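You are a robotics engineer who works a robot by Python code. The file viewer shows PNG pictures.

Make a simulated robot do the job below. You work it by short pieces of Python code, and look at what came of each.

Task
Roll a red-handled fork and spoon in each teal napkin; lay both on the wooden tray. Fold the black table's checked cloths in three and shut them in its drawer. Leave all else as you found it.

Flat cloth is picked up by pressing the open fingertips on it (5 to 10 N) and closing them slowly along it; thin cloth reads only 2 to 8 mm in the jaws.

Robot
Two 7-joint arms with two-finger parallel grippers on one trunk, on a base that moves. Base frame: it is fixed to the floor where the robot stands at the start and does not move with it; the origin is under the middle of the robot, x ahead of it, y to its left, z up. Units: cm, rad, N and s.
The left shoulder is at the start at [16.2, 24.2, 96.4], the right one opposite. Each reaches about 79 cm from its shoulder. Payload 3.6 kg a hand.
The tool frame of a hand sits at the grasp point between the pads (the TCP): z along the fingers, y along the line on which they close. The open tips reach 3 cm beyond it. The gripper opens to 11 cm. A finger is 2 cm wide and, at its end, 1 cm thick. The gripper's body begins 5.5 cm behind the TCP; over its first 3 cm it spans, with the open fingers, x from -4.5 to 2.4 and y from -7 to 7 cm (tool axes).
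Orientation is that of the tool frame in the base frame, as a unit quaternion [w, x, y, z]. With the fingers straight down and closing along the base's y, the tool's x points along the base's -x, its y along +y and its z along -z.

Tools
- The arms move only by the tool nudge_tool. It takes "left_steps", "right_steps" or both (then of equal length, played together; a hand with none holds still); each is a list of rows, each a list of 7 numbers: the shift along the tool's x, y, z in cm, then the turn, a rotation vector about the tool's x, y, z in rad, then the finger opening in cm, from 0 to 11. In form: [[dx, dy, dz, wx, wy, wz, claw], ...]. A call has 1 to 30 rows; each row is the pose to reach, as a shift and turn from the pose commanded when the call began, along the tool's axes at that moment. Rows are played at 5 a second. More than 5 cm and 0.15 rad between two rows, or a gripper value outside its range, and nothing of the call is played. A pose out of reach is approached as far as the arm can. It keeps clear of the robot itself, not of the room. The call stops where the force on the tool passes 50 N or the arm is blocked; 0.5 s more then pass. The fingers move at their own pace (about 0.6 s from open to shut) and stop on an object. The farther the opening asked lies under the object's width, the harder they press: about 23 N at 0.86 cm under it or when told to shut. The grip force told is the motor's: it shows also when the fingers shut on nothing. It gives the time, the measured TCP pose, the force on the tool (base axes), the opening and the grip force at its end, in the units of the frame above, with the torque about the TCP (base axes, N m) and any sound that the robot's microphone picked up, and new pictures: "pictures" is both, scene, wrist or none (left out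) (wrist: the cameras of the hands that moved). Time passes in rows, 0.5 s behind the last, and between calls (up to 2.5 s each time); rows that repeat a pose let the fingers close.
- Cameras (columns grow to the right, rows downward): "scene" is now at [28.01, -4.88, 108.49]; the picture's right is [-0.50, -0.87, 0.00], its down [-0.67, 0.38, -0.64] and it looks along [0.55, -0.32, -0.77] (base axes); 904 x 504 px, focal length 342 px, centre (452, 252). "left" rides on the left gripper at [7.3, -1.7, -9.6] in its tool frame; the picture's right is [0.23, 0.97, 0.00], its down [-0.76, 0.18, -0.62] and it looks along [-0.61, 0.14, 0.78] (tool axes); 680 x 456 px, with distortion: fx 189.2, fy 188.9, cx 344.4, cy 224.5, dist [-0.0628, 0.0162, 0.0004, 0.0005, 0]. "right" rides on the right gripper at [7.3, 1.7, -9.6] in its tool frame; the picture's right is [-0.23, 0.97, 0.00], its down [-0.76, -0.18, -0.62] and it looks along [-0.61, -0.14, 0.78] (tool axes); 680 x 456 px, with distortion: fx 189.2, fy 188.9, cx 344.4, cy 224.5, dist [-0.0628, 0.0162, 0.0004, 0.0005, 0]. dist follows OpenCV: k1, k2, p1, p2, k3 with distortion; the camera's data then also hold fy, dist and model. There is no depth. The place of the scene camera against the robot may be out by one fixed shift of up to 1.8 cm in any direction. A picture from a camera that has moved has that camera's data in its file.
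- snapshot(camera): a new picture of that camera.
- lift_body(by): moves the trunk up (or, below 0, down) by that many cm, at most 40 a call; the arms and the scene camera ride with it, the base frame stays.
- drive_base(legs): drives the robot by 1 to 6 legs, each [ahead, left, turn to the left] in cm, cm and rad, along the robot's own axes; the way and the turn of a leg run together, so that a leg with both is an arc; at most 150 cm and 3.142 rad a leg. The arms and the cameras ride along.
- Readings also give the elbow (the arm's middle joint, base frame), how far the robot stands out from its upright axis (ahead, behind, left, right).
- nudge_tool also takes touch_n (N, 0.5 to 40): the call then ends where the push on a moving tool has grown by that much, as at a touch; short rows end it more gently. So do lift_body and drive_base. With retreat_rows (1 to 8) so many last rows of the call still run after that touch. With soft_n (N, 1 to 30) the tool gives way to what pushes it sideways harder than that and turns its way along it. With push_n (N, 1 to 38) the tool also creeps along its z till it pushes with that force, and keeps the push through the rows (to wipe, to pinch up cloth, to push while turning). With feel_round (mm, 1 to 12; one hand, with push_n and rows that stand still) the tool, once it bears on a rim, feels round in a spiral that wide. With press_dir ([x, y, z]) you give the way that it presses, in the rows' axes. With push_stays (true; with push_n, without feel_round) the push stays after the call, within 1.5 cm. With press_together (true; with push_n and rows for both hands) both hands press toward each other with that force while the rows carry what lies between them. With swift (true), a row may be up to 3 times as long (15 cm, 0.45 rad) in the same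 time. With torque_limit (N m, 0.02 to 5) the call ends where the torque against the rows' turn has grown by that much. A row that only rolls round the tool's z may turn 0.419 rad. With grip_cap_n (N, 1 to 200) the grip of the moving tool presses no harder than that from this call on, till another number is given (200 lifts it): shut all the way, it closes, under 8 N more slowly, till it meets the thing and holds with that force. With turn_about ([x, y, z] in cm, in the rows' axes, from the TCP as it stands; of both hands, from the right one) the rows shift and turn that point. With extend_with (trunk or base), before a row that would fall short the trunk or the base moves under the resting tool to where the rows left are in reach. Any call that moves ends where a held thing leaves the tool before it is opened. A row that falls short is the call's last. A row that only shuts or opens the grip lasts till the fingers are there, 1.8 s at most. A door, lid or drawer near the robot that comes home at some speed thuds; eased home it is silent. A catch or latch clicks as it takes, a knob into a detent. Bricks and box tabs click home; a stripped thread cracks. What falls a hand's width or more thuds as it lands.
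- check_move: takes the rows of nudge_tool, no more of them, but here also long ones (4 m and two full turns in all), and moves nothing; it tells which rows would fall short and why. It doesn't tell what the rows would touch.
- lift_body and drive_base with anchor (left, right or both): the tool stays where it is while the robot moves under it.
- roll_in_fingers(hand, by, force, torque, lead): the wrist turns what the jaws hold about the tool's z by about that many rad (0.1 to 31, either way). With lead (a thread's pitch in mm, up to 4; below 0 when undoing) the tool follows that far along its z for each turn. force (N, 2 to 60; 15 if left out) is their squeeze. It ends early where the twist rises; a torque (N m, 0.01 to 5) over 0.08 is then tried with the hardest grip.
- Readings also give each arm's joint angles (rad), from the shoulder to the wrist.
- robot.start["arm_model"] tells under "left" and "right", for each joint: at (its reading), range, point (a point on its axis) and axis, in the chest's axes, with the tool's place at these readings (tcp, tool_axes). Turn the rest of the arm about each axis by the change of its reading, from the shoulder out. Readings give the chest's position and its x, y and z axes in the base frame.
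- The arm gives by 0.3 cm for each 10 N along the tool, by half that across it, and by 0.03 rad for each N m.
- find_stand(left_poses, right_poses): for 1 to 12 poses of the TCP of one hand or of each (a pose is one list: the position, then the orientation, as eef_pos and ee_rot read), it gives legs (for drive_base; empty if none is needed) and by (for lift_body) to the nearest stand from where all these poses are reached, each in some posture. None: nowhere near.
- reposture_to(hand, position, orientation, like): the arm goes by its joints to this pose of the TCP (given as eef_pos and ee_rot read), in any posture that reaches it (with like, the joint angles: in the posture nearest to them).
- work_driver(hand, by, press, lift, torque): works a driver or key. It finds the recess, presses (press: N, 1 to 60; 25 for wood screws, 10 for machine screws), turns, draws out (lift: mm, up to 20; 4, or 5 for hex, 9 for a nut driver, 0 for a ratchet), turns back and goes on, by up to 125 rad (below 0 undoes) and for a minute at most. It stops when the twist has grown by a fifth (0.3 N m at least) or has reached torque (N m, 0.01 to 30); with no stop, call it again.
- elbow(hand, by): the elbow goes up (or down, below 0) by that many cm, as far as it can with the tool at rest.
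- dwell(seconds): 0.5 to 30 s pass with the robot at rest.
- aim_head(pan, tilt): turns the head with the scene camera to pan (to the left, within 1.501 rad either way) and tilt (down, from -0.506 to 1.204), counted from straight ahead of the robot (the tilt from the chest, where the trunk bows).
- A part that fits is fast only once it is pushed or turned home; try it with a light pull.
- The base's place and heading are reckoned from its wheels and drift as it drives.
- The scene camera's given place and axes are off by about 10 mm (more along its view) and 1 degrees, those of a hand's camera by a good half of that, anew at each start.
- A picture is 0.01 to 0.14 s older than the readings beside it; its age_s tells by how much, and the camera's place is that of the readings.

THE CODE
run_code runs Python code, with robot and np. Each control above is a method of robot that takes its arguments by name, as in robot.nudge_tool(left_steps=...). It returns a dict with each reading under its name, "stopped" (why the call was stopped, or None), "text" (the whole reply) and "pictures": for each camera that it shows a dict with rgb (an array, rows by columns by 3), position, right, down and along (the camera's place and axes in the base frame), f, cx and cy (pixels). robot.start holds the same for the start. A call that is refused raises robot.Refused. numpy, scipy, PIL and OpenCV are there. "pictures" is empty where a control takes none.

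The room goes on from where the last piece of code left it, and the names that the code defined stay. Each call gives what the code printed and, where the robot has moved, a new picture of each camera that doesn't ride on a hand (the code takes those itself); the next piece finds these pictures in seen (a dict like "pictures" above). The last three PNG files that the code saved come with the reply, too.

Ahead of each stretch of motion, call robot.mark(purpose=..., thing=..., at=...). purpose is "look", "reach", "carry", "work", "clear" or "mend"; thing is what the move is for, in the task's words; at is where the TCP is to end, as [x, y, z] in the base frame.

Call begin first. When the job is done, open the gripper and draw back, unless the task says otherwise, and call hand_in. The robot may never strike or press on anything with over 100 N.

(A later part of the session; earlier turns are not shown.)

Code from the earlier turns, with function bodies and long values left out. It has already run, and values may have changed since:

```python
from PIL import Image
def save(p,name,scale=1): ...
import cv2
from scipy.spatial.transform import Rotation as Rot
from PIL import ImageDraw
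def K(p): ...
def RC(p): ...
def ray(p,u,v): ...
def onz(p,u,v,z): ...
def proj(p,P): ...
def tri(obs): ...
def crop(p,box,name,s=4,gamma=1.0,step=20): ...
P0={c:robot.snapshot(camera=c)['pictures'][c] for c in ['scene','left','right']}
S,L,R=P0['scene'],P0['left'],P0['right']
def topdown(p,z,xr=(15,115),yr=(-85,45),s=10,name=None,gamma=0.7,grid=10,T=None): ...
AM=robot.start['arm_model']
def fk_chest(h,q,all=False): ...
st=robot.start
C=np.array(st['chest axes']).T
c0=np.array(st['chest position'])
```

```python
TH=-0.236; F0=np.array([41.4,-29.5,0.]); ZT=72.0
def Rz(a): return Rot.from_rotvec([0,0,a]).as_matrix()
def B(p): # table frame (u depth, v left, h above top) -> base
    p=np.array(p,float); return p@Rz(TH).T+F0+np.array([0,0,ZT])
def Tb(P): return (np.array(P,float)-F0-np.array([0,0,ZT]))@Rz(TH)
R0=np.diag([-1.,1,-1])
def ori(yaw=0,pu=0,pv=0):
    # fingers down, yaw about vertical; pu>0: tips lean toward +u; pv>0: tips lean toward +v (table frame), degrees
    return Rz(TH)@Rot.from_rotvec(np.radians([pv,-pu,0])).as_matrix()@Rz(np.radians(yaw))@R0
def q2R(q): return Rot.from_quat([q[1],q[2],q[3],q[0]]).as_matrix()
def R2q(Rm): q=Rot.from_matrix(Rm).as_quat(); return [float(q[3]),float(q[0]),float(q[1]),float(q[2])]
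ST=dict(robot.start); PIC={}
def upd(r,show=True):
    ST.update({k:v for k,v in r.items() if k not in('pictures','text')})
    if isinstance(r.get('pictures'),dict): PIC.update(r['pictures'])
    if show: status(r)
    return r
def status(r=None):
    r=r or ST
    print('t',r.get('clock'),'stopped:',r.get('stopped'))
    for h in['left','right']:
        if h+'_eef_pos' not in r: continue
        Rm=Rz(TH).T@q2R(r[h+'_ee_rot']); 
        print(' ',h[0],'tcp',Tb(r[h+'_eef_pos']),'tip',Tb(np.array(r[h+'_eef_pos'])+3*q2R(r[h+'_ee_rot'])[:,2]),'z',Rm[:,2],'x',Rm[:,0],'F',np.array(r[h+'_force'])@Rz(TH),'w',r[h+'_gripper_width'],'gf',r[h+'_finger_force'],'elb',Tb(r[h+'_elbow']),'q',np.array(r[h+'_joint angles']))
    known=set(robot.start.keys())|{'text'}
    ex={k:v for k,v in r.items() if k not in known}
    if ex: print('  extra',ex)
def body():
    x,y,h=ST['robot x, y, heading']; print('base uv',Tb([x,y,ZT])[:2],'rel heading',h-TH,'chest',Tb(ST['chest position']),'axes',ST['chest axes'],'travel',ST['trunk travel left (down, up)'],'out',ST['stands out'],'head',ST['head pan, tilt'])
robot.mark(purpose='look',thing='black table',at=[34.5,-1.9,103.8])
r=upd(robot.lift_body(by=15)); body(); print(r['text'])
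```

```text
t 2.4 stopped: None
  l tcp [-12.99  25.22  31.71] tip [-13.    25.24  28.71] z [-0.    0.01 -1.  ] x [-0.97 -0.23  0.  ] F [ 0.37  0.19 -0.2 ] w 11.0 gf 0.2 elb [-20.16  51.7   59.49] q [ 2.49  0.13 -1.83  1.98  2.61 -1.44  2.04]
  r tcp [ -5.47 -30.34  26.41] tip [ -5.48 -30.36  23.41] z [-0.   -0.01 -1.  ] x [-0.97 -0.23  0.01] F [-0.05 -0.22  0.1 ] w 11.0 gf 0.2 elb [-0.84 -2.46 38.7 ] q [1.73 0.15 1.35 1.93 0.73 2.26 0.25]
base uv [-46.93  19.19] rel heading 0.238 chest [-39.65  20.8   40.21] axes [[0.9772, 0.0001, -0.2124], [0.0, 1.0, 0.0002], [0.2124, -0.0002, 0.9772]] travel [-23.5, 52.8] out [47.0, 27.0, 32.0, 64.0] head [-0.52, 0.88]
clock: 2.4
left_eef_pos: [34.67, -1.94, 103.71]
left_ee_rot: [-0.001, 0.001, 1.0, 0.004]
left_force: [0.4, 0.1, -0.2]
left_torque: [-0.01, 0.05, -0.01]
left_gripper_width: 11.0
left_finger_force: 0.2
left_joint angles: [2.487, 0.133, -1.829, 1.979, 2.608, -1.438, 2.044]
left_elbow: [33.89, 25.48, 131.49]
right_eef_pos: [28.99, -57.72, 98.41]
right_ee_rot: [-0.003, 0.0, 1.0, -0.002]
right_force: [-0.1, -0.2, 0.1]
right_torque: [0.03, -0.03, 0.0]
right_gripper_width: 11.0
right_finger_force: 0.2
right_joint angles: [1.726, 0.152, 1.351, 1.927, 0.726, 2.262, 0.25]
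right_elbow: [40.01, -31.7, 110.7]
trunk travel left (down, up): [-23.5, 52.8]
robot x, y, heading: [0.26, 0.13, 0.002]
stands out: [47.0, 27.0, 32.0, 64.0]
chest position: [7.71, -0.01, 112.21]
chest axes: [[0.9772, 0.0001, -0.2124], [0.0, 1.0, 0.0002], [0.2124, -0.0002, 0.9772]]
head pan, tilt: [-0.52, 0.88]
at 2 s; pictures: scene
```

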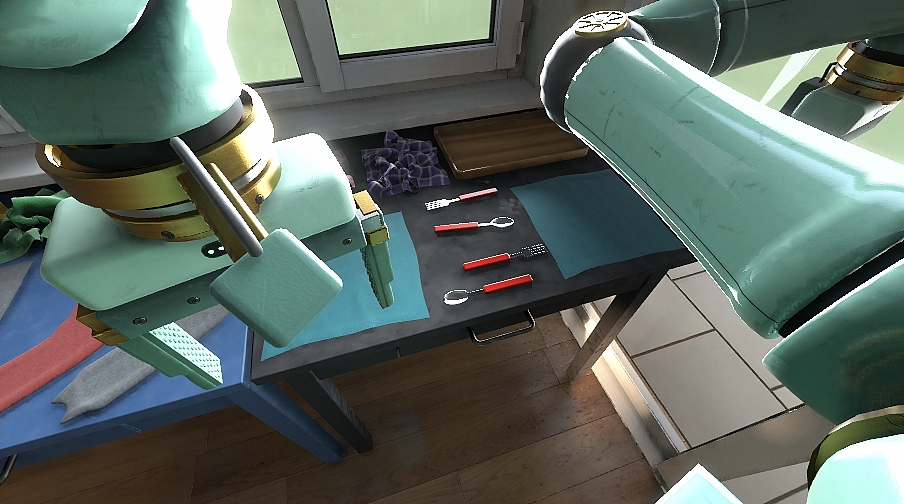

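```python
from scipy.optimize import least_squares
LO=np.array(AM['left']['range'])[:,0];HI=np.array(AM['left']['range'])[:,1]
def chest(): return np.array(ST['chest position']),np.array(ST['chest axes']).T
def chest_at(u,v,dz=0):
    c,Cx=chest(); x,y,h=ST['robot x, y, heading']
    rel=Rz(-h)@(c-np.array([x,y,0])); b=B([u,v,-ZT])
    return b+Rz(TH)@rel+np.array([0,0,dz]),Rz(TH-h)@Cx
def ik(h,P,O,q0,ch=None,wq=0.02):
    c,Cx=ch or chest(); p=Cx.T@(P-c); o=Cx.T@O
    q0=np.clip(np.array(q0,float),LO+.02,HI-.02)
    def f(q):
        a,b=fk_chest(h,q); 
        m=np.maximum(0,0.35-np.minimum(q-LO,HI-q))
        return np.r_[a-p,30*Rot.from_matrix(b@o.T).as_rotvec(),wq*(q-q0),0.5*m]
    s=least_squares(f,q0,bounds=(LO+.01,HI-.01),max_nfev=60)
    e=np.linalg.norm(s.fun[:6]); el=Cx@fk_chest(h,s.x,True)[2][3]+c
    return s.x,e,Tb(el)
ch=chest_at(-25,4)
print(Tb(ch[0]))
for h,sg in[('left',1),('right',-1)]:
  for q0 in [[1.0,.7,0,1.6,0.7,1.5,0.],[1.0,.7,-.5,1.6,2.2,-1.4,2.],[1.0,.7,-.5,1.6,-2.2,1.4,2.],[1.0,.7,-.5,1.6,-1,-1.4,-1.]]:
    print(h,q0)
    for p,yaw in [((10,4+sg*22,18),-90),((4,4+sg*30,3),-90),((4,4+sg*2,3),-90),((30,4+sg*2,3),-90),((30,4+sg*30,3),-90),((30,4+sg*10,3),0),((10,4+sg*10,3),0),((20,4-sg*15,3),-90)]:
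        q,e,el=ik(h,B(p),ori(yaw*sg),q0,ch); print('   ',p,yaw,q,round(e,2),el)
  break
```

```text
[-17.55   3.85  40.21]
left [1.0, 0.7, 0, 1.6, 0.7, 1.5, 0.0]
    (10, 26, 18) -90 [ 0.1  -0.39 -0.04  2.5   1.3   2.85 -0.12] 11.0 [-16.15  16.04  10.86]
    (4, 34, 3) -90 [ 0.08 -0.39  0.48  2.4   1.54  2.85 -0.42] 0.44 [-17.09  17.38  10.37]
    (4, 6, 3) -90 [-0.09 -0.38 -0.59  2.12  1.46  2.69  0.71] 0.01 [-21.68  14.89  12.  ]
    (30, 6, 3) -90 [ 0.91 -0.16 -0.55  1.14  2.55  2.28  1.33] 0.0 [ 5.81 21.37 17.94]
    (30, 34, 3) -90 [ 0.76 -0.05  0.27  1.42  1.96  2.5   0.31] 0.0 [ 2.9  27.1  14.54]
    (30, 14, 3) 0 [ 0.81 -0.06 -0.39  1.32  2.38  2.43  2.63] 0.0 [ 4.   24.95 15.57]
    (10, 14, 3) 0 [ 0.07 -0.39 -0.26  2.13  1.43  2.8   1.9 ] 0.01 [-16.8   15.43  11.13]
    (20, -11, 3) -90 [ 0.96 -0.39 -1.    1.    2.85  2.12  1.9 ] 0.3 [ 4.53 13.82 20.47]
left [1.0, 0.7, -0.5, 1.6, 2.2, -1.4, 2.0]
    (10, 26, 18) -90 [ 1.12  0.96 -0.95  2.45  2.28 -2.39  0.68] 0.0 [ 0.96 52.29 28.92]
    (4, 34, 3) -90 [ 0.51  1.3  -0.98  2.4   1.36 -1.61 -0.  ] 0.0 [-10.92  57.46  30.1 ]
    (4, 6, 3) -90 [ 0.98  0.31 -1.51  2.12  1.61 -2.23  0.93] 0.0 [ 5.83 34.61 17.92]
    (30, 6, 3) -90 [ 1.22  0.09 -1.23  1.14  1.56 -1.9  -0.01] 0.0 [11.4  28.11 23.94]
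    (30, 34, 3) -90 [ 1.06  0.73 -1.    1.42  1.64 -1.86 -0.43] 0.0 [ 4.2  46.9  24.53]
    (30, 14, 3) 0 [ 1.16  0.31 -1.16  1.32  1.59 -1.95  1.52] 0.0 [ 9.93 34.84 22.99]
    (10, 14, 3) 0 [ 0.93  0.56 -1.3   2.13  1.6  -2.15  2.16] 0.0 [ 3.42 42.05 19.24]
    (20, -11, 3) -90 [ 1.32 -0.31 -1.56  0.98  1.65 -1.74  0.28] 0.0 [10.15 15.8  26.82]
left [1.0, 0.7, -0.5, 1.6, -2.2, 1.4, 2.0]
    (10, 26, 18) -90 [ 1.29  1.02 -1.14  2.45 -2.51  2.2   2.16] 0.0 [ 1.39 53.17 31.99]
    (4, 34, 3) -90 [ 1.64  1.29 -2.22  2.4  -2.6   1.3   2.5 ] 0.0 [-5.05 57.35 36.49]
    (4, 6, 3) -90 [ 1.28  0.28 -1.78  2.12 -2.76  1.87  2.88] 0.01 [11.06 33.95 24.47]
    (30, 6, 3) -90 [ 1.35  0.12 -1.46  1.14 -2.51  1.73  2.06] 0.0 [12.95 28.85 26.96]
    (30, 34, 3) -90 [ 1.18  0.77 -1.19  1.42 -2.51  1.73  1.63] 0.0 [ 5.   47.75 26.83]
    (30, 14, 3) 0 [ 1.19  0.19 -1.    1.   -2.85  2.02  2.99] 6.26 [10.99 31.47 23.62]
    (10, 14, 3) 0 [ 0.66  0.6  -0.73  1.91 -2.85  2.22  2.99] 14.43 [-2.08 43.94 16.44]
    (20, -11, 3) -90 [ 1.34 -0.31 -1.59  0.97 -2.52  1.72  2.36] 0.0 [10.34 15.77 27.24]
left [1.0, 0.7, -0.5, 1.6, -1, -1.4, -1.0]
    (10, 26, 18) -90 [ 0.09 -0.39 -0.04  2.5   0.73 -2.85 -0.69] 11.0 [-16.16  16.04  10.86]
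    (4, 34, 3) -90 [-0.1   0.82 -0.16  2.4   1.5  -2.22 -0.1 ] 0.0 [-19.49  50.54  18.34]
    (4, 6, 3) -90 [-0.09 -0.38 -0.59  2.12  0.6  -2.69 -0.16] 0.01 [-21.73  14.82  12.05]
    (30, 6, 3) -90 [ 0.99 -0.06 -0.77  1.14  1.26 -2.19 -0.07] 0.0 [ 7.64 24.19 19.16]
    (30, 34, 3) -90 [ 0.76 -0.06  0.27  1.42  0.79 -2.5  -0.86] 0.0 [ 2.9  27.04 14.55]
    (30, 14, 3) 0 [ 0.81 -0.06 -0.39  1.32  1.11 -2.43  1.35] 0.0 [ 4.04 25.08 15.58]
    (10, 14, 3) 0 [ 0.07 -0.39 -0.26  2.13  0.77 -2.8   1.25] 0.01 [-16.81  15.43  11.13]
    (20, -11, 3) -90 [ 1.3  -0.31 -1.54  0.98  1.63 -1.76  0.28] 0.0 [ 9.98 15.8  26.5 ]
at 2 s; pictures: none, as the robot has not moved
```

```python
def robo(x,y,z):
    bx,by,h=ST['robot x, y, heading']; return Rz(h)@np.array([x,y,z],float)+np.array([bx,by,0])
h0=ST['robot x, y, heading'][2]
PR=robo(39,-31,92); OR=Rz(h0+np.pi/2)@R0
PL=robo(37,34,92); OL=Rz(h0-np.pi/2)@R0
qR,e,el=ik('right',PR,OR,[1.0,.7,-.8,2,1.6,-2,0.3]); print(qR,e,el)
qL,e,el=ik('left',PL,OL,[1.0,.7,-.8,2,1.6,-2,0.3]); print(qL,e,el)
c,Cx=chest()
for h,q1 in[('right',qR),('left',qL)]:
  q0=np.array(ST[h+'_joint angles'])
  for s in np.linspace(0,1,11):
    P,O,pts,_=fk_chest(h,q0+(q1-q0)*s,True); print(h,round(s,1),Tb(Cx@P+c),Tb(Cx@pts[3]+c),Tb(Cx@pts[5]+c))
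print(robot.find_stand(left_poses=[list(B((4,34,3)))+R2q(ori(-90)),list(B((30,34,3)))+R2q(ori(-90))],right_poses=[list(B((4,19,3)))+R2q(ori(90)),list(B((30,19,3)))+R2q(ori(90)),list(B((25,-25,3)))+R2q(ori(90))]))
```

```text
[ 1.13  1.21 -0.85  2.28  2.26 -2.23  0.2 ] 0.0013144457803388962 [-14.33 -27.17  33.32]
[ 0.98  1.37 -0.74  2.32  2.21 -2.1   0.03] 0.0017779053470649015 [-43.6   75.81  35.56]
right 0.0 [ -5.57 -30.3   26.43] [-0.87 -2.48 38.68] [ -5.49 -30.24  45.44]
right 0.1 [-13.23 -38.86  34.8 ] [-1.1  -5.58 37.57] [ -8.49 -30.13  51.  ]
right 0.2 [-19.47 -42.81  48.1 ] [-1.66 -8.54 36.55] [-10.44 -28.07  56.01]
right 0.3 [-22.22 -39.46  63.56] [ -2.48 -11.32  35.63] [-11.15 -24.46  59.92]
right 0.4 [-20.11 -28.57  76.2 ] [ -3.55 -13.95  34.82] [-10.6  -19.83  62.26]
right 0.5 [-13.56 -13.08  81.08] [ -4.83 -16.44  34.12] [ -9.01 -14.79  62.71]
right 0.6 [-5.1   1.91 75.84] [ -6.33 -18.8   33.55] [-6.77 -9.97 61.11]
right 0.7 [ 1.76 11.45 62.17] [ -8.03 -21.06  33.14] [-4.4  -5.92 57.54]
right 0.8 [ 4.45 13.06 44.99] [ -9.93 -23.21  32.93] [-2.43 -3.06 52.31]
right 0.9 [ 2.67  7.6  29.83] [-12.04 -25.25  32.97] [-1.41 -1.65 45.92]
right 1.0 [-1.72 -1.74 20.  ] [-14.33 -27.17  33.32] [-1.72 -1.74 39.  ]
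left 0.0 [-13.12  25.21  31.78] [-20.11  51.75  59.48] [-13.04  25.07  50.78]
left 0.1 [-13.19  26.3   32.02] [-18.88  55.96  55.67] [-12.22  28.2   50.9 ]
left 0.2 [-12.78  28.14  31.97] [-18.64  59.88  51.47] [-11.32  31.9   50.54]
left 0.3 [-12.11  30.69  31.45] [-19.43  63.45  47.17] [-10.58  36.01  49.62]
left 0.4 [-11.44  33.9   30.36] [-21.25  66.61  43.06] [-10.21  40.35  48.19]
left 0.5 [-11.07  37.7   28.73] [-24.    69.3   39.44] [-10.38  44.72  46.37]
left 0.6 [-11.23  41.97  26.7 ] [-27.5   71.52  36.57] [-11.18  48.93  44.38]
left 0.7 [-12.09  46.58  24.5 ] [-31.51  73.26  34.65] [-12.59  52.79  42.45]
left 0.8 [-13.74  51.4   22.43] [-35.74  74.53  33.83] [-14.5   56.15  40.81]
left 0.9 [-16.1   56.25  20.83] [-39.88  75.37  34.14] [-16.72  58.91  39.63]
left 1.0 [-18.98  60.96  20.  ] [-43.6   75.81  35.56] [-18.99  60.97  38.99]
{'stopped': None, 'text': 'legs: [[22.5, -7.5, 0.0]]\nby: 0.0', 'legs': [[22.5, -7.5, 0.0]], 'by': 0.0, 'pictures': {}}
at 2 s; pictures: scene
```

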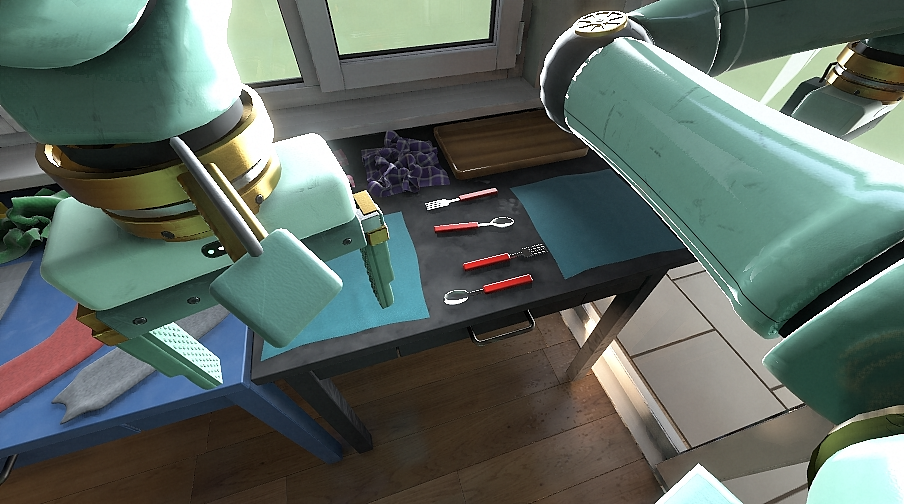

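```python
from scipy.spatial.transform import Slerp
CMD={'left':None,'right':None}; GR={'left':11.,'right':11.}
def meas(h): return np.array(ST[h+'_eef_pos'],float),q2R(ST[h+'_ee_rot'])
def cur(h):
    m=meas(h)
    if CMD[h] is not None and np.linalg.norm(CMD[h][0]-m[0])<0.7 and Rot.from_matrix(CMD[h][1].T@m[1]).magnitude()<0.04: return CMD[h]
    return m
def tipT(h):
    p,Rm=cur(h); return Tb(p+3*Rm[:,2])
def W(tip,O=None,g=None): # waypoint given by fingertip centre in the table frame
    return dict(tip=None if tip is None else B(tip),O=O,g=g)
def plan(left=None,right=None,v=3.5,w=0.135,ns=None,smooth=1):
    hs={h:wp for h,wp in[('left',left),('right',right)] if wp}
    n=max(len(x) for x in hs.values()); keys={}
    for h,wp in hs.items():
        p,Rm=cur(h); k=[(p+3*Rm[:,2],Rm,GR[h])]
        for i in range(n):
            x=wp[i] if i<len(wp) and wp[i] is not None else dict(tip=None,O=None,g=None)
            k.append((k[-1][0] if x['tip'] is None else x['tip'],k[-1][1] if x['O'] is None else x['O'],k[-1][2] if x['g'] is None else x['g']))
        keys[h]=k
    vs=list(v) if np.ndim(v) else [v]*n
    out={h:[] for h in hs}
    for i in range(n):
        m=1
        for h,k in keys.items():
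            a=Rot.from_matrix(k[i][1].T@k[i+1][1]).magnitude()
            d=max(np.linalg.norm(k[i+1][0]-k[i][0]),np.linalg.norm(k[i+1][0]-3*k[i+1][1][:,2]-k[i][0]+3*k[i][1][:,2]))
            m=max(m,int(np.ceil(d/vs[i]-1e-6)),int(np.ceil(a/w-1e-6)))
        if ns is not None and ns[i]: m=max(m,ns[i])
        for h,k in keys.items():
            rv=Rot.from_matrix(k[i][1].T@k[i+1][1]).as_rotvec()
            for j in range(1,m+1):
                s=j/m; out[h].append([k[i][0]+(k[i+1][0]-k[i][0])*s,k[i][1]@Rot.from_rotvec(rv*s).as_matrix(),k[i][2]+(k[i+1][2]-k[i][2])*s])
    for h in out:
        for _ in range(smooth):
            T=[keys[h][0][0]]+[o[0] for o in out[h]]
            for j in range(1,len(T)-1): out[h][j-1][0]=0.2*T[j-1]+0.6*T[j]+0.2*T[j+1]
        out[h]=[(t-3*O[:,2],O,g) for t,O,g in out[h]]
    return out
def rows_of(h,seq):
    p,Rm=cur(h)
    return [[float(x) for x in np.r_[Rm.T@(P-p),Rot.from_matrix(Rm.T@O).as_rotvec(),np.clip(g,0,11)]] for P,O,g in seq]
def play(pl,show=True,**kw):
    n=len(next(iter(pl.values()))); r=None
    parts=int(np.ceil(n/30)); ch=int(np.ceil(n/parts))
    for a in range(0,n,ch):
        args={h+'_steps':rows_of(h,s[a:a+ch]) for h,s in pl.items()}
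        r=upd(robot.nudge_tool(**args,**kw),False)
        for h,s in pl.items():
            e=s[a:a+ch][-1]; GR[h]=e[2]
            CMD[h]=(e[0],e[1]) if (r['stopped'] is None and 'push_n' not in kw and 'soft_n' not in kw) else None
        if r['stopped']: break
    if show: status(r)
    return r
def go(left=None,right=None,v=3.5,w=0.135,ns=None,smooth=1,**kw): return play(plan(left,right,v,w,ns,smooth),**kw)
def chk(left=None,right=None,v=3.5,w=0.135,ns=None):
    pl=plan(left,right,v,w,ns); n=len(next(iter(pl.values()))); idx=np.unique(np.linspace(0,n-1,min(n,30)).round().astype(int))
    print(n,'rows:',robot.check_move(**{h+'_steps':rows_of(h,[s[i] for i in idx]) for h,s in pl.items()})['text'])
def mark(p,t,tip): robot.mark(purpose=p,thing=t,at=[float(x) for x in B(tip)+np.array([0,0,3])])
wl=[dict(tip=PL-[0,0,3],O=OL,g=5)]
chk(left=wl)
robot.mark(purpose='reach',thing='red-handled spoon',at=list(PL))
go(left=wl,v=4)
robot.mark(purpose='reach',thing='red-handled fork',at=list(PR))
try:
    r=upd(robot.reposture_to(hand='right',position=list(PR),orientation=R2q(OR),like=[1.0,1.0,-.8,2.28,2.0,-2.2,0.2]))
except robot.Refused as e: print('refused',e)
```

```text
12 rows: every row is in reach
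t 5.3 stopped: None
  l tcp [-19.09  60.97  20.07] tip [-19.08  60.97  17.07] z [ 0.01  0.   -1.  ] x [-0.23  0.97  0.  ] F [ 0.26 -0.24 -0.1 ] w 5.0 gf 0.0 elb [-43.9   76.03  40.49] q [ 1.98  1.44 -1.81  2.33  2.14 -1.84 -0.1 ]
  r tcp [ -5.58 -30.33  26.53] tip [ -5.59 -30.34  23.53] z [-0. -0. -1.] x [-0.97 -0.23  0.  ] F [ 0.05 -0.19 -0.1 ] w 11.0 gf 0.1 elb [-0.85 -2.47 38.8 ] q [1.73 0.15 1.35 1.93 0.72 2.26 0.25]
  extra {"left joints allow a turn about the tool's z of": [2.793, -3.142]}
refused it found no way there; nothing moved
at 5 s; pictures: scene
```

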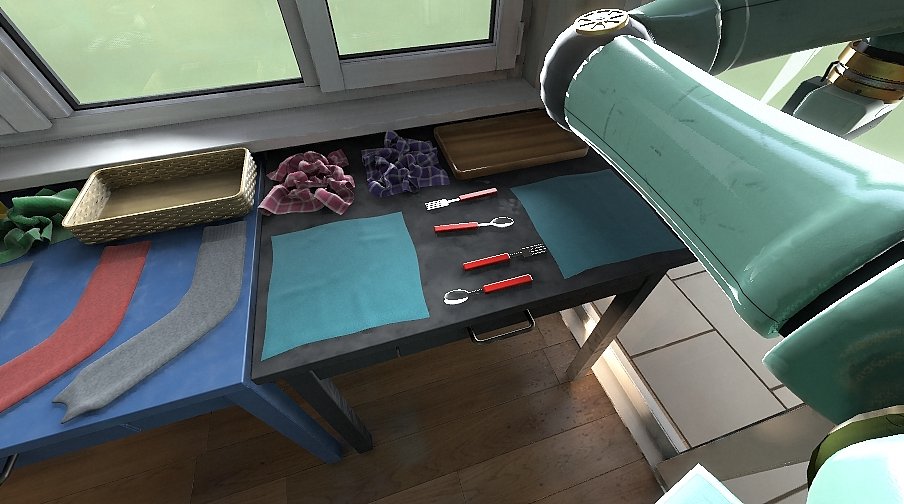

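```python
P1=dict(seen['scene'])
from scipy.optimize import minimize
c,Cx=chest(); q0=np.array(ST['right_joint angles'])
q1=ik('right',PR,OR,[1.3,1.0,-1.1,2.28,2.0,-2.1,0.2])[0]; print(q1)
def path(qa,qb,n=9):
    o=[];e=[]
    for s in np.linspace(0,1,n):
        P,O,pts,_=fk_chest('right',qa+(qb-qa)*s,True); o.append(Tb(Cx@P+c)); e.append(Tb(Cx@pts[3]+c))
    return np.array(o),np.array(e)
def dev(o):
    d=o[-1]-o[0]; t=np.clip((o-o[0])@d/(d@d),0,1); return np.linalg.norm(o-o[0]-t[:,None]*d,axis=1).max()
def cost(qm,pr=False):
    a,ea=path(q0,qm);b,eb=path(qm,q1); o=np.r_[a,b]
    Ln=np.linalg.norm(np.diff(o,axis=0),axis=1).sum()
    sink=max(min(a[0,2],a[-1,2])-a[:,2].min(),min(b[0,2],b[-1,2])-b[:,2].min())
    cst=Ln+5*max(0,dev(a)-14)+5*max(0,dev(b)-14)+10*max(0,17-o[:,2].min())+10*max(0,-36-o[:,1].min())+10*max(0,-36-np.r_[ea,eb][:,1].min())+10*max(0,sink-3)+3*(np.sum((qm-q0)**2)+np.sum((qm-q1)**2))
    if pr: print(Ln,dev(a),dev(b),sink); print(np.c_[o,np.r_[ea,eb]])
    return cst
best=None
for init in [(q0+q1)/2,np.array([1.2,.9,.3,1.2,1.5,0,.2]),np.array([0.8,1.3,-1.2,1.8,1.5,0,.2]),np.array([1.8,1.2,-1.8,1.6,1.0,0.3,.2])]:
    s=minimize(cost,init,method='Powell',bounds=list(zip(LO+.15,HI-.15)),options=dict(maxfev=900)); print(s.fun,s.x)
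    if best is None or s.fun<best.fun: best=s
cost(best.x,True); qm=best.x
```

```text
[ 1.31  1.25 -1.07  2.28  2.21 -2.1   0.13]
232.88596169725116 [-0.48  0.51  0.06  1.86  0.37  1.83  0.19]
248.71967504026557 [-0.68 -0.17  0.81  2.26  0.74  0.42  0.19]
256.4943766075843 [ 2.25  0.01 -0.05  0.18  1.3   1.15  0.19]
241.00271635300206 [ 1.9  -0.15  0.13  0.42  0.72  1.44  0.19]
111.79520249087605 12.573009957429658 19.60841494628409 0.3897780409745337
[[ -5.66 -30.33  26.62  -0.91  -2.5   38.86]
 [-10.72 -33.86  27.66  -2.18  -4.05  31.15]
 [-13.7  -35.81  30.64  -5.34  -5.98  24.19]
 [-14.1  -36.    34.02 -10.14  -8.22  18.44]
 [-12.23 -34.49  36.17 -16.18 -10.69  14.28]
 [ -9.15 -31.57  35.78 -23.04 -13.29  11.99]
 [ -6.45 -27.71  32.29 -30.19 -15.91  11.71]
 [ -5.84 -23.47  26.03 -37.11 -18.43  13.46]
 [ -8.72 -19.36  18.26 -43.27 -20.75  17.09]
 [ -8.72 -19.36  18.26 -43.27 -20.75  17.09]
 [  1.49 -11.01  19.93 -36.94 -21.39  15.48]
 [  8.21  -1.38  21.81 -30.72 -21.96  15.52]
 [ 10.58   7.88  22.8  -25.04 -22.54  17.06]
 [  9.12  14.45  22.16 -20.29 -23.22  19.84]
 [  5.54  16.47  20.19 -16.73 -24.05  23.5 ]
 [  1.82  13.48  18.22 -14.55 -25.07  27.63]
 [ -0.73   6.68  17.87 -13.76 -26.26  31.77]
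 [ -1.72  -1.74  20.   -14.28 -27.58  35.5 ]]
at 5 s; pictures: none, as the robot has not moved
```

```python
def cost2(x,pr=False):
    qm=np.array([x[0],x[1],x[2],x[3],x[4],0.0,0.2])
    a,ea=path(q0,qm,7);b,eb=path(qm,q1,7); o=np.r_[a,b]
    Ln=np.linalg.norm(np.diff(o,axis=0),axis=1).sum()
    sink=max(min(a[0,2],a[-1,2])-a[:,2].min(),min(b[0,2],b[-1,2])-b[:,2].min())
    cst=0.5*Ln+3*max(0,dev(a)-16)+3*max(0,dev(b)-16)+10*max(0,17-o[:,2].min())+10*max(0,-38-o[:,1].min())+10*max(0,-36-np.r_[ea,eb][:,1].min())+10*max(0,sink-3)+8*(np.sum((qm-q0)**2)+np.sum((qm-q1)**2))
    if pr: print(qm,Ln,dev(a),dev(b),sink); print(np.c_[o,np.r_[ea,eb]])
    return cst
res=[]
for init in [[1.,.7,.1,1.5,1.4],[.5,.7,.1,1.8,1.4],[1.5,.5,.1,.9,1.4],[1.5,.9,-1,1.4,1.8],[1.,.4,1,1.4,0.9]]:
    s=minimize(cost2,init,method='Nelder-Mead',options=dict(maxfev=500)); res.append((s.fun,s.x)); print(s.fun,s.x)
x=min(res,key=lambda a:a[0])[1]; cost2(x,True); qm=np.r_[x,0,0.2]
P,O=fk_chest('right',qm); print(Rz(TH).T@Cx@O)
```

```text
238.13127255508658 [1.09 0.37 0.15 2.74 1.48]
238.13127253806476 [1.09 0.37 0.15 2.74 1.48]
235.59574122021107 [ 1.26 -0.28  0.11  1.48  1.07]
238.13127254756898 [1.09 0.37 0.15 2.74 1.48]
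238.13127256234694 [1.09 0.37 0.15 2.74 1.48]
[ 1.26 -0.28  0.11  1.48  1.07  0.    0.2 ] 157.63638726513798 21.763831777536026 16.000001163636078 0.0
[[ -5.66 -30.33  26.62  -0.91  -2.5   38.86]
 [ -5.22 -34.26  33.11  -1.1   -0.09  37.  ]
 [ -1.09 -35.52  42.67  -1.61   2.38  35.06]
 [  6.25 -31.31  53.16  -2.48   4.89  33.08]
 [ 14.69 -20.36  61.68  -3.73   7.38  31.1 ]
 [ 21.21  -3.53  65.73  -5.36   9.82  29.18]
 [ 23.1   16.28  64.1   -7.36  12.16  27.39]
 [ 23.1   16.28  64.1   -7.36  12.16  27.39]
 [ 17.75  20.28  66.2   -4.65   5.34  27.07]
 [ 13.19  24.9   61.03  -3.43  -1.92  27.51]
 [ 10.19  26.02  50.12  -3.8   -9.22  28.66]
 [  7.75  21.18  37.2   -5.78 -16.2   30.45]
 [  4.11  10.92  26.33  -9.32 -22.45  32.78]
 [ -1.72  -1.74  20.   -14.28 -27.58  35.5 ]]
[[-0.18 -0.78  0.59]
 [ 0.98 -0.18  0.06]
 [ 0.06  0.59  0.8 ]]
at 5 s; pictures: none, as the robot has not moved
```

```python
def relW(x,y,z,yaw=90,pu=0,g=5):
    return dict(tip=robo(x,y,z),O=Rz(h0)@Rot.from_rotvec([0,-np.radians(pu),0]).as_matrix()@Rz(np.radians(yaw))@R0,g=g)
a=relW(39,-31,89)
for seq in [[a],[a,relW(29,9,73)],[a,relW(29,-12,73)],[a,relW(55,9,73),relW(29,9,73),relW(42,9,85)],[a,relW(55,-35,73),relW(29,-35,73)],[a,relW(45,0,85),relW(75,-25,76,90,40)],[a,relW(45,-10,100),relW(30,-15,100)],[a,relW(50,10,73,0),relW(35,10,73,0)]]:
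    chk(right=seq)
```

```text
12 rows: right hand would fall short: row 9, 10, 11, 12 (row 9: joint 2, 6 at its end (1 is at the shoulder); short by 2.6 cm and 0.14 rad; another posture of the arm reaches the last pose; with extend_with the robot looks for a place from which the rows are in reach)
25 rows: right hand would fall short: row 9, 10, 11, 12, 13, 14, 15, 16, 17, 18, 19, 20, 21, 22, 23, 24, 25 (row 9: joint 2, 6 at its end (1 is at the shoulder); short by 2.6 cm and 0.14 rad; another posture of the arm reaches the last pose; with extend_with the robot looks for a place from which the rows are in reach)
20 rows: right hand would fall short: row 9, 10, 11, 12, 13, 14, 15, 16, 17, 18, 19, 20 (row 9: joint 2, 6 at its end (1 is at the shoulder); short by 2.6 cm and 0.14 rad; another posture of the arm reaches the last pose; with extend_with the robot looks for a place from which the rows are in reach)
40 rows: right hand would fall short: row 7, 8, 9, 10, 11, 12, 13, 14, 15, 16, 17, 18, 19, 20, 21, 22, 23, 24, 25, 26, 27, 28, 29, 30 (row 7: joint 2, 6 at its end (1 is at the shoulder); short by 2.6 cm and 0.14 rad; another posture of the arm reaches the last pose; with extend_with the robot looks for a place from which the rows are in reach)
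27 rows: right hand would fall short: row 9, 10, 11, 12, 13, 14, 15, 16, 17, 18, 19, 20, 21, 22, 23, 24, 25, 26, 27 (row 9: joint 2, 6 at its end (1 is at the shoulder); short by 2.6 cm and 0.14 rad; another posture of the arm reaches the last pose; with extend_with the robot looks for a place from which the rows are in reach)
34 rows: right hand would fall short: row 8, 9, 10, 11, 12, 13, 14, 15, 16, 17, 18, 19, 20, 21, 22, 23, 24, 25, 26, 27, 28, 29, 30 (row 8: joint 2, 6 at its end (1 is at the shoulder); short by 2.6 cm and 0.14 rad; another posture of the arm reaches the last pose; with extend_with the robot looks for a place from which the rows are in reach)
24 rows: right hand would fall short: row 9, 10, 11, 12, 13, 14, 15, 16, 17, 18, 19, 20, 21, 22, 23, 24 (row 9: joint 2, 6 at its end (1 is at the shoulder); short by 2.6 cm and 0.14 rad; another posture of the arm reaches the last pose; with extend_with the robot looks for a place from which the rows are in reach)
30 rows: right hand would fall short: row 9, 10, 11, 12, 13, 14, 15, 16, 17, 18, 19, 20, 21, 22, 23, 24, 25, 26, 27, 28, 29, 30 (row 9: joint 2, 6 at its end (1 is at the shoulder); short by 2.6 cm and 0.14 rad; another posture of the arm reaches the last pose; with extend_with the robot looks for a place from which the rows are in reach)
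at 5 s; pictures: scene
```

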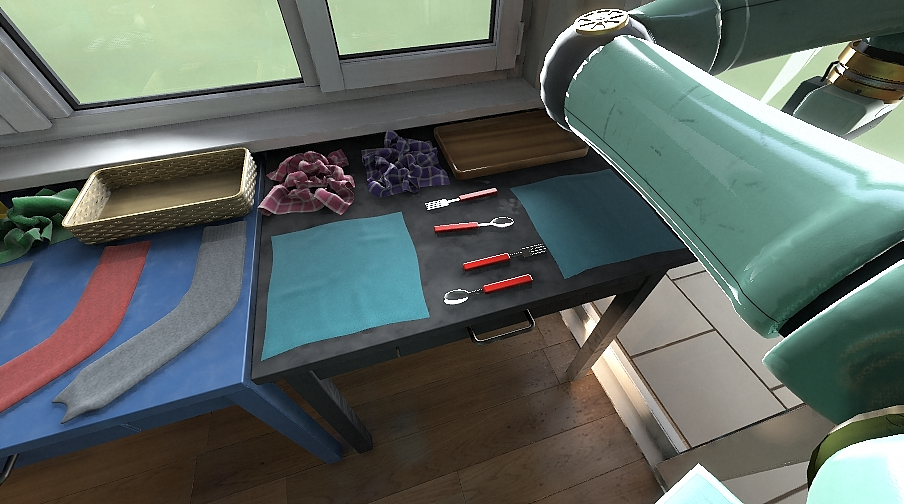

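```python
def fkv(h,Q):
    m=AM[h]; n=len(Q); Rm=np.tile(np.eye(3),(n,1,1)); t=np.zeros((n,3)); el=None
    for i in range(7):
        a=np.array(m['axis'][i]);a/=np.linalg.norm(a);p=np.array(m['point'][i])
        if i==3: el=Rm@p+t
        Ri=Rot.from_rotvec(np.outer(Q[:,i]-m['at'][i],a)).as_matrix()
        t=t+np.einsum('nij,nj->ni',Rm,p-Ri@p); Rm=Rm@Ri
    return Tb((Rm@np.array(m['tcp'])+t)@Cx.T+c),Tb(el@Cx.T+c)
rng=np.random.default_rng(0); N=40000
QM=np.c_[rng.uniform(-.5,2.5,N),rng.uniform(-.2,1.6,N),rng.uniform(-1.6,1.6,N),rng.uniform(.2,2.3,N),rng.uniform(-.5,2.7,N),rng.uniform(-.6,.6,N),np.full(N,.2)]
ss=np.linspace(0,1,7)
A_=[fkv('right',q0+(QM-q0)*s) for s in ss]; B_=[fkv('right',QM+(q1-QM)*s) for s in ss]
a=np.stack([x[0] for x in A_],1); b=np.stack([x[0] for x in B_],1); e=np.stack([x[1] for x in A_+B_],1)
def devv(o):
    d=o[:,-1]-o[:,0]; t=np.clip(np.einsum('nkj,nj->nk',o-o[:,:1],d)/(d*d).sum(1)[:,None],0,1); return np.linalg.norm(o-o[:,:1]-t[...,None]*d[:,None],axis=2).max(1)
o=np.concatenate([a,b],1); Ln=np.linalg.norm(np.diff(o,axis=1),axis=2).sum(1)
sink=np.maximum(np.minimum(a[:,0,2],a[:,-1,2])-a[:,:,2].min(1),np.minimum(b[:,0,2],b[:,-1,2])-b[:,:,2].min(1))
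ok=(devv(a)<19)&(devv(b)<19)&(sink<4)&(o[:,:,1].min(1)>-38)&(e[:,:,1].min(1)>-36)&np.all((o[:,:,2]>13)|(o[:,:,0]<-12),1)
J=Ln+10*(np.abs(QM-q0).max(1)+np.abs(QM-q1).max(1))+5*(np.abs(QM-q0).sum(1)+np.abs(QM-q1).sum(1)); J[~ok]=1e9
print(ok.sum())
for i in np.argsort(J)[:6]: print(round(J[i]),round(Ln[i]),QM[i],a[i,-1],o[i].min(0),o[i].max(0),devv(a[i:i+1]),devv(b[i:i+1]))
```

```text
17
244 128 [-0.41  0.3   0.51  2.04  0.55  0.32  0.2 ] [  2.52 -20.59  17.27] [-18.46 -37.9   17.27] [12.2  14.05 42.29] [18.9] [18.92]
246 134 [-0.12 -0.16 -0.17  2.27  0.87  0.04  0.2 ] [ 3.02 13.41 25.08] [-11.36 -34.29  17.56] [ 7.75 28.94 45.02] [18.68] [17.85]
273 167 [1.83 0.03 0.07 0.97 0.93 0.54 0.2 ] [22.82 -1.6  83.28] [ -5.66 -37.09  20.  ] [22.82 15.83 84.09] [18.79] [18.55]
280 169 [ 1.87 -0.03  0.49  0.71  0.94  0.27  0.2 ] [35.49 -3.57 72.91] [ -5.66 -37.74  20.  ] [35.49 11.91 78.69] [18.64] [14.86]
282 169 [ 1.95 -0.12  0.26  0.87  0.46  0.46  0.2 ] [20.87  3.1  87.21] [ -5.66 -35.88  20.  ] [20.87 14.69 87.36] [18.63] [16.17]
285 169 [ 1.97 -0.16  0.45  0.98  0.18  0.38  0.2 ] [18.3  -1.34 88.34] [ -5.66 -35.78  20.  ] [18.3  13.76 88.98] [16.95] [17.37]
at 5 s; pictures: none, as the robot has not moved
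```

```python
N=30000
QM=np.array([-.3,.2,.3,2.1,.7,.1,.2])+rng.normal(size=(N,7))*np.array([.25,.25,.35,.2,.4,.3,0]); QM=np.clip(QM,LO+.2,HI-.2); QM[:,1]=np.maximum(QM[:,1],0.15)
A_=[fkv('right',q0+(QM-q0)*s) for s in ss]; B_=[fkv('right',QM+(q1-QM)*s) for s in ss]
a=np.stack([x[0] for x in A_],1); b=np.stack([x[0] for x in B_],1); e=np.stack([x[1] for x in A_+B_],1)
o=np.concatenate([a,b],1); Ln=np.linalg.norm(np.diff(o,axis=1),axis=2).sum(1)
sink=np.maximum(np.minimum(a[:,0,2],a[:,-1,2])-a[:,:,2].min(1),np.minimum(b[:,0,2],b[:,-1,2])-b[:,:,2].min(1))
ok=(devv(a)<18.5)&(devv(b)<18.5)&(sink<3.5)&(o[:,:,1].min(1)>-38)&(o[:,:,2].min(1)>15)
J=Ln+5*(np.abs(QM-q0).sum(1)+np.abs(QM-q1).sum(1)); J[~ok]=1e9; i=np.argmin(J); qm=QM[i]
print(ok.sum(),qm,Ln[i]); print(np.c_[o[i],e[i]])
P,O=fk_chest('right',qm); Pm=Cx@P+c; Om=Cx@O
if ok.sum():
  try:
    robot.mark(purpose='reach',thing='red-handled fork',at=list(PR))
    r=upd(robot.reposture_to(hand='right',position=list(Pm),orientation=R2q(Om),like=list(qm)))
    r=upd(robot.reposture_to(hand='right',position=list(PR),orientation=R2q(OR),like=list(q1)))
  except robot.Refused as ex: print('refused',ex)
```

```text
15 [-0.27  0.15 -0.29  2.17  0.49  0.71  0.2 ] 123.30828336430407
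[[ -5.66 -30.33  26.62  -0.91  -2.5   38.86]
 [-12.31 -34.33  31.72  -2.59  -2.61  29.67]
 [-12.52 -33.47  39.75  -7.    -3.19  21.28]
 [ -6.9  -27.19  44.69 -13.88  -4.19  14.52]
 [  0.19 -16.59  42.46 -22.7   -5.56  10.18]
 [  3.04  -3.91  33.2  -32.68  -7.15   8.9 ]
 [ -2.23   8.46  21.24 -42.76  -8.76  11.06]
 [ -2.23   8.46  21.24 -42.76  -8.76  11.06]
 [  0.49  18.04  23.36 -33.78 -12.    10.11]
 [ -0.9   24.58  22.94 -25.25 -15.09  12.13]
 [ -3.2   25.28  19.88 -18.35 -18.17  16.7 ]
 [ -3.84  19.67  16.74 -13.99 -21.32  22.93]
 [ -2.81   9.67  16.5  -12.66 -24.5   29.63]
 [ -1.72  -1.74  20.   -14.28 -27.58  35.5 ]]
refused it found no way there; nothing moved
at 5 s; pictures: scene
```

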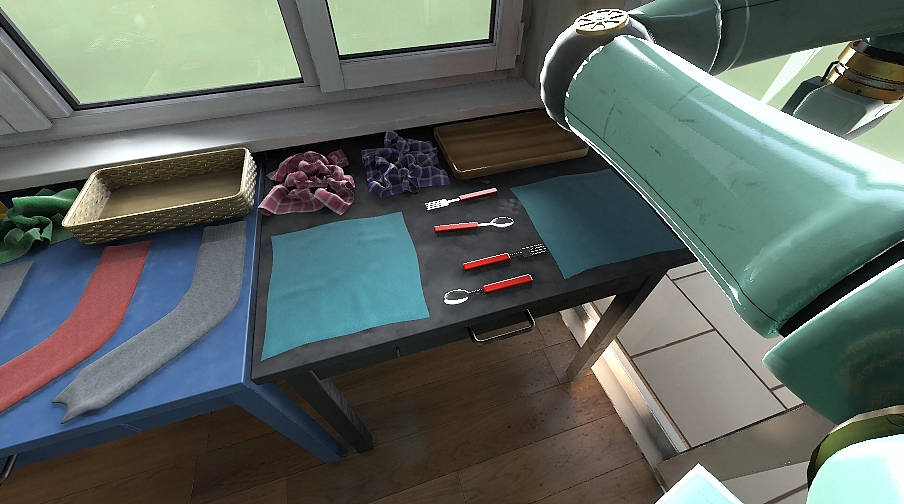

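```python
def evalW(Ws):
    N=len(Ws); ks=[np.tile(q0,(N,1)),Ws[:,0],Ws[:,1],np.tile(q1,(N,1))]; os_=[];es=[];dv=[];sk=[]
    for k in range(3):
        X=[fkv('right',ks[k]+(ks[k+1]-ks[k])*s) for s in ss]; o=np.stack([x[0] for x in X],1); es.append(np.stack([x[1] for x in X],1)); os_.append(o)
        lin=o[:,:1]+(o[:,-1:]-o[:,:1])*ss[None,:,None]; dv.append(np.linalg.norm(o-lin,axis=2).max(1)); sk.append(np.minimum(o[:,0,2],o[:,-1,2])-o[:,:,2].min(1))
    o=np.concatenate(os_,1);e=np.concatenate(es,1);dv=np.max(dv,0);sk=np.max(sk,0)
    Ln=np.linalg.norm(np.diff(o,axis=1),axis=2).sum(1)
    J=Ln+12*sum(np.abs(ks[k+1]-ks[k]).max(1) for k in range(3))+4*sum(np.abs(ks[k+1]-ks[k]).sum(1) for k in range(3))+10*np.maximum(0,dv-12)+10*np.maximum(0,sk-2.5)+10*np.maximum(0,16-o[:,:,2].min(1))+10*np.maximum(0,-38-o[:,:,1].min(1))+200*np.maximum(0,.45-Ws[:,:,1]).sum(1)+200*np.maximum(0,Ws[:,:,3]-2.2).sum(1)
    return J,o,e,dv,Ln
mu=np.array([[.7,.5,.5,1.7,.9,.9,.2],[.8,.8,-.4,1.6,1.6,-.9,.2]]); sd=np.full((2,7),.35); sd[:,6]=0
for it in range(25):
    Ws=mu+rng.normal(size=(1500,2,7))*sd; J,o,e,dv,Ln=evalW(Ws); el=Ws[np.argsort(J)[:80]]; mu=el.mean(0); sd=el.std(0)*1.1
J,o,e,dv,Ln=evalW(mu[None]); print(mu,J,dv,Ln); print(np.c_[o[0],e[0]])
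```

```text
[[ 0.58  0.45  0.26  1.75  0.91  1.78  0.2 ]
 [ 0.14  1.25  0.28  1.74  2.15 -0.66  0.2 ]] [212.9] [11.99] [100.47]
[[ -5.66 -30.33  26.62  -0.91  -2.5   38.86]
 [ -8.26 -34.6   29.36  -1.56  -4.04  33.65]
 [ -9.1  -37.22  33.27  -3.13  -5.69  28.74]
 [ -7.81 -37.98  37.26  -5.53  -7.44  24.28]
 [ -4.49 -36.88  40.07  -8.67  -9.28  20.41]
 [  0.21 -34.07  40.55 -12.46 -11.21  17.24]
 [  5.18 -29.96  37.87 -16.75 -13.21  14.9 ]
 [  5.18 -29.96  37.87 -16.75 -13.21  14.9 ]
 [  9.4  -30.45  42.28 -18.3  -17.24  16.11]
 [ 14.37 -28.77  44.65 -19.78 -20.94  17.98]
 [ 18.82 -25.34  44.51 -21.09 -24.21  20.45]
 [ 21.52 -20.92  41.99 -22.13 -26.98  23.44]
 [ 21.64 -16.49  37.78 -22.84 -29.18  26.84]
 [ 18.98 -13.03  32.97 -23.15 -30.78  30.55]
 [ 18.98 -13.03  32.97 -23.15 -30.78  30.55]
 [ 15.53  -5.71  29.86 -21.31 -30.13  30.56]
 [ 11.12  -0.67  26.9  -19.54 -29.5   30.94]
 [  6.58   1.91  24.18 -17.9  -28.9   31.66]
 [  2.65   2.22  21.94 -16.44 -28.37  32.69]
 [ -0.18   0.77  20.46 -15.22 -27.93  33.99]
 [ -1.72  -1.74  20.   -14.28 -27.58  35.5 ]]
at 5 s; pictures: none, as the robot has not moved
```

```python
robot.mark(purpose='reach',thing='red-handled fork',at=list(PR))
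for qq in [mu[0],mu[1],q1]:
    c,Cx=chest(); P,O=fk_chest('right',qq)
    Pm,Om=(Cx@P+c,Cx@O) if qq is not q1 else (PR,OR)
    try: r=upd(robot.reposture_to(hand='right',position=list(Pm),orientation=R2q(Om),like=list(qq)))
    except robot.Refused as ex: print('refused',ex); break
CMD['right']=None; body()
```

```text
refused it found no way there; nothing moved
base uv [-46.94  19.19] rel heading 0.238 chest [-39.7   20.77  40.25] axes [[0.9773, 0.0, -0.2118], [0.0, 1.0, 0.0002], [0.2118, -0.0002, 0.9773]] travel [-23.5, 52.8] out [47.0, 27.0, 61.0, 64.0] head [-0.52, 0.88]
at 5 s; pictures: scene
```

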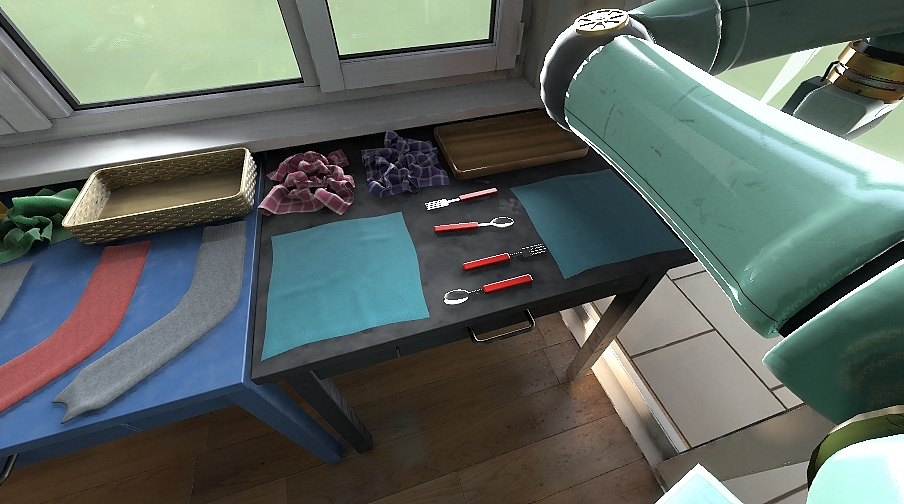

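```python
def evalW2(Ws):
    J,o,e,dv,Ln=evalW(Ws); return J+15*np.maximum(0,-31-o[:,:,1].min(1)),o,e,dv,Ln
mu=np.array([[.7,.5,.0,1.7,.9,1.5,.2],[.8,.8,-.4,1.6,1.6,-.9,.2]]); sd=np.full((2,7),.35); sd[:,6]=0
for it in range(25):
    Ws=mu+rng.normal(size=(1500,2,7))*sd; J,o,e,dv,Ln=evalW2(Ws); el=Ws[np.argsort(J)[:80]]; mu=el.mean(0); sd=el.std(0)*1.1
J,o,e,dv,Ln=evalW2(mu[None]); print(mu,J,dv,Ln); print(np.c_[o[0],e[0]])
for qq in [mu[0],mu[1],q1]:
    c,Cx=chest(); P,O=fk_chest('right',qq)
    Pm,Om=(Cx@P+c,Cx@O) if qq is not q1 else (PR,OR)
    try: r=upd(robot.reposture_to(hand='right',position=[float(x) for x in Pm],orientation=R2q(Om),like=[float(x) for x in qq]))
    except robot.Refused as ex: print('refused',ex); break
```

```text
[[ 0.48  0.45  0.12  2.09 -0.27  2.38  0.2 ]
 [ 0.24  1.26 -0.21  2.19  0.59  0.21  0.2 ]] [252.63] [11.83] [103.26]
[[ -5.66 -30.33  26.62  -0.91  -2.5   38.86]
 [-11.61 -32.48  30.06  -1.65  -4.03  33.23]
 [-15.23 -32.2   34.92  -3.44  -5.69  27.95]
 [-16.37 -29.62  39.6   -6.2   -7.46  23.18]
 [-15.61 -25.17  42.67  -9.83  -9.35  19.11]
 [-14.08 -19.55  43.24 -14.19 -11.34  15.89]
 [-13.12 -13.56  41.2  -19.12 -13.42  13.67]
 [-13.12 -13.56  41.2  -19.12 -13.42  13.67]
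 [-11.71 -10.12  45.43 -19.74 -17.14  15.26]
 [ -8.66  -5.86  48.23 -20.38 -20.57  17.35]
 [ -4.35  -1.26  48.72 -20.99 -23.65  19.89]
 [  0.51   2.91  46.32 -21.53 -26.31  22.83]
 [  5.     5.66  41.04 -21.97 -28.5   26.12]
 [  8.19   6.08  33.58 -22.27 -30.18  29.68]
 [  8.19   6.08  33.58 -22.27 -30.18  29.68]
 [ 10.34   6.86  30.09 -20.63 -29.65  29.98]
 [ 10.16   7.23  26.05 -19.05 -29.14  30.58]
 [  7.92   6.75  22.4  -17.58 -28.67  31.46]
 [  4.44   5.03  19.96 -16.27 -28.24  32.59]
 [  0.87   2.04  19.15 -15.16 -27.88  33.96]
 [ -1.72  -1.74  20.   -14.28 -27.58  35.5 ]]
refused it found no way there; nothing moved
at 5 s; pictures: scene
```

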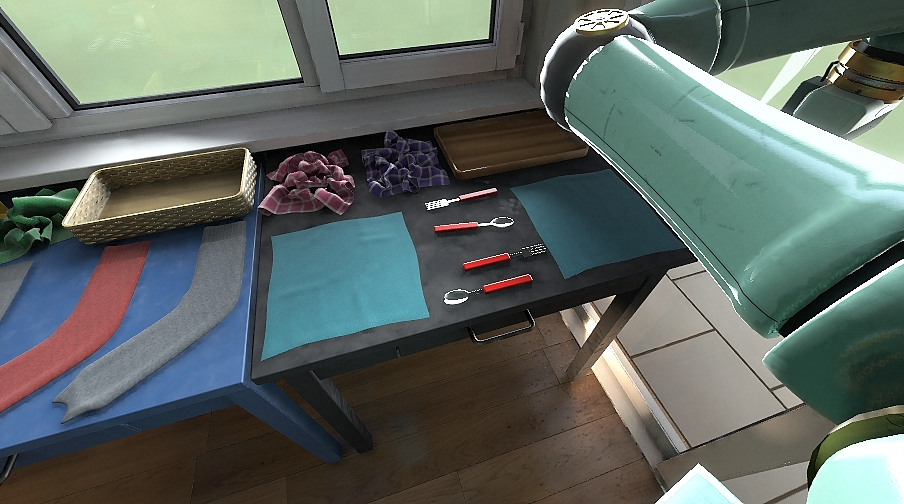

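```python
for a in [relW(62,-32,95,90,60),relW(62,-32,95,45,60),relW(62,-32,95,0,60),relW(58,-30,88,90,45),relW(55,-35,85,90,30),relW(50,-35,85,90,0)]:
    chk(right=[a])
    for like in [q1,[.8,.3,.3,1.5,1.4,1.2,.2]]:
        q,e_,el=ik('right',a['tip']-3*a['O'][:,2],a['O'],like); print('   ',q,round(e_,2),el)
```

```text
14 rows: every row is in reach
    [ 1.13  1.15 -1.    2.1   0.79 -1.2  -0.16] 0.0 [-13.35 -26.03  32.07]
    [ 0.68 -0.13  0.36  2.1   2.65  1.83  0.62] 0.0 [-16.93   4.64  13.39]
13 rows: every row is in reach
    [ 1.03  1.12 -0.87  2.1   0.81 -1.24  0.57] 0.0 [-13.61 -25.69  30.53]
    [ 0.68 -0.13  0.36  2.1   2.65  1.83  1.4 ] 0.0 [-16.93   4.67  13.4 ]
13 rows: every row is in reach
    [ 0.92  1.07 -0.73  2.1   0.82 -1.28  1.3 ] 0.0 [-13.94 -25.1   28.63]
    [ 0.6   0.58 -0.12  2.1   0.84 -1.58  0.85] 0.0 [-16.12 -15.67  16.55]
13 rows: every row is in reach
    [ 1.1   1.11 -1.05  2.11  1.01 -1.38 -0.14] 0.0 [-12.85 -25.15  30.76]
    [ 0.56 -0.05  0.23  2.11  2.5   2.07  0.65] 0.0 [-19.44   1.82  11.54]
13 rows: every row is in reach
    [ 1.1   1.19 -1.02  2.01  1.36 -1.43 -0.35] 0.0 [-14.29 -26.83  32.3 ]
    [ 0.67 -0.05  0.4   2.01  2.15  2.49  0.19] 0.0 [-16.71   1.96  12.96]
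12 rows: every row is in reach
    [ 1.26  1.04 -1.04  1.78  2.05 -2.09 -0.21] 0.0 [-10.43 -23.45  32.23]
    [ 1.11 -0.39  0.82  1.77  0.87  2.85 -0.71] 0.07 [-10.8   13.09  22.91]
at 5 s; pictures: scene
```

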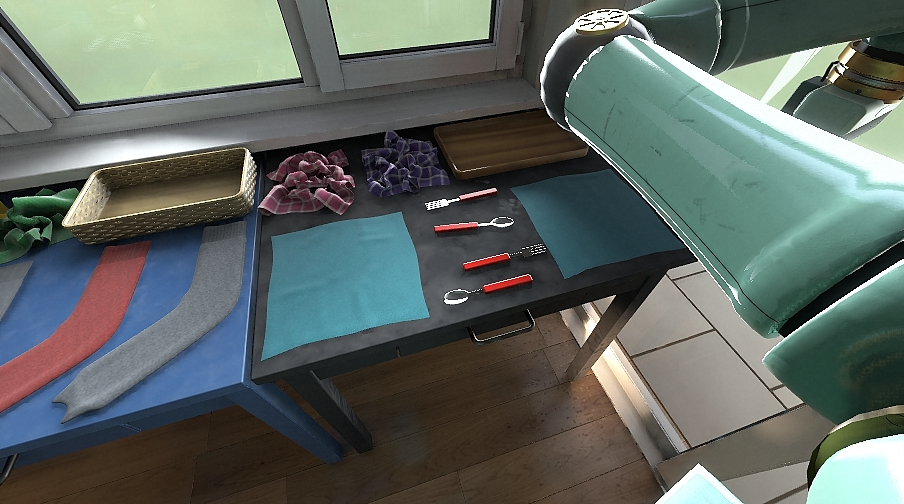

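```python
c,Cx=chest()
qq=np.array([.55,.55,-.1,1.55,1.2,.6,.2]); P,O=fk_chest('right',qq); Pm,Om=Cx@P+c,Cx@O; print(Tb(Pm),Rz(TH).T@Om)
wp=[dict(tip=Pm+3*Om[:,2],O=Om,g=5)]
pl=plan(right=wp,v=4); t=robot.check_move(right_steps=rows_of('right',pl['right']))['text']; print(t)
if 'every row' in t and Tb(Pm)[2]>16:
    play(pl)
    try: r=upd(robot.reposture_to(hand='right',position=[float(x) for x in PR],orientation=R2q(OR),like=[float(x) for x in q1])); CMD['right']=None
    except robot.Refused as ex: print('refused',ex)
```

```text
[25.85 -9.86 31.59] [[ 0.26 -0.52  0.82]
 [ 0.94  0.31 -0.1 ]
 [-0.2   0.8   0.57]]
right hand would fall short: row 19 (row 19: joint 3, 5 at its end (1 is at the shoulder); short by 0.8 cm and 0.052 rad; another posture of the arm reaches the last pose; with extend_with the robot looks for a place from which the rows are in reach)
at 5 s; pictures: scene
```

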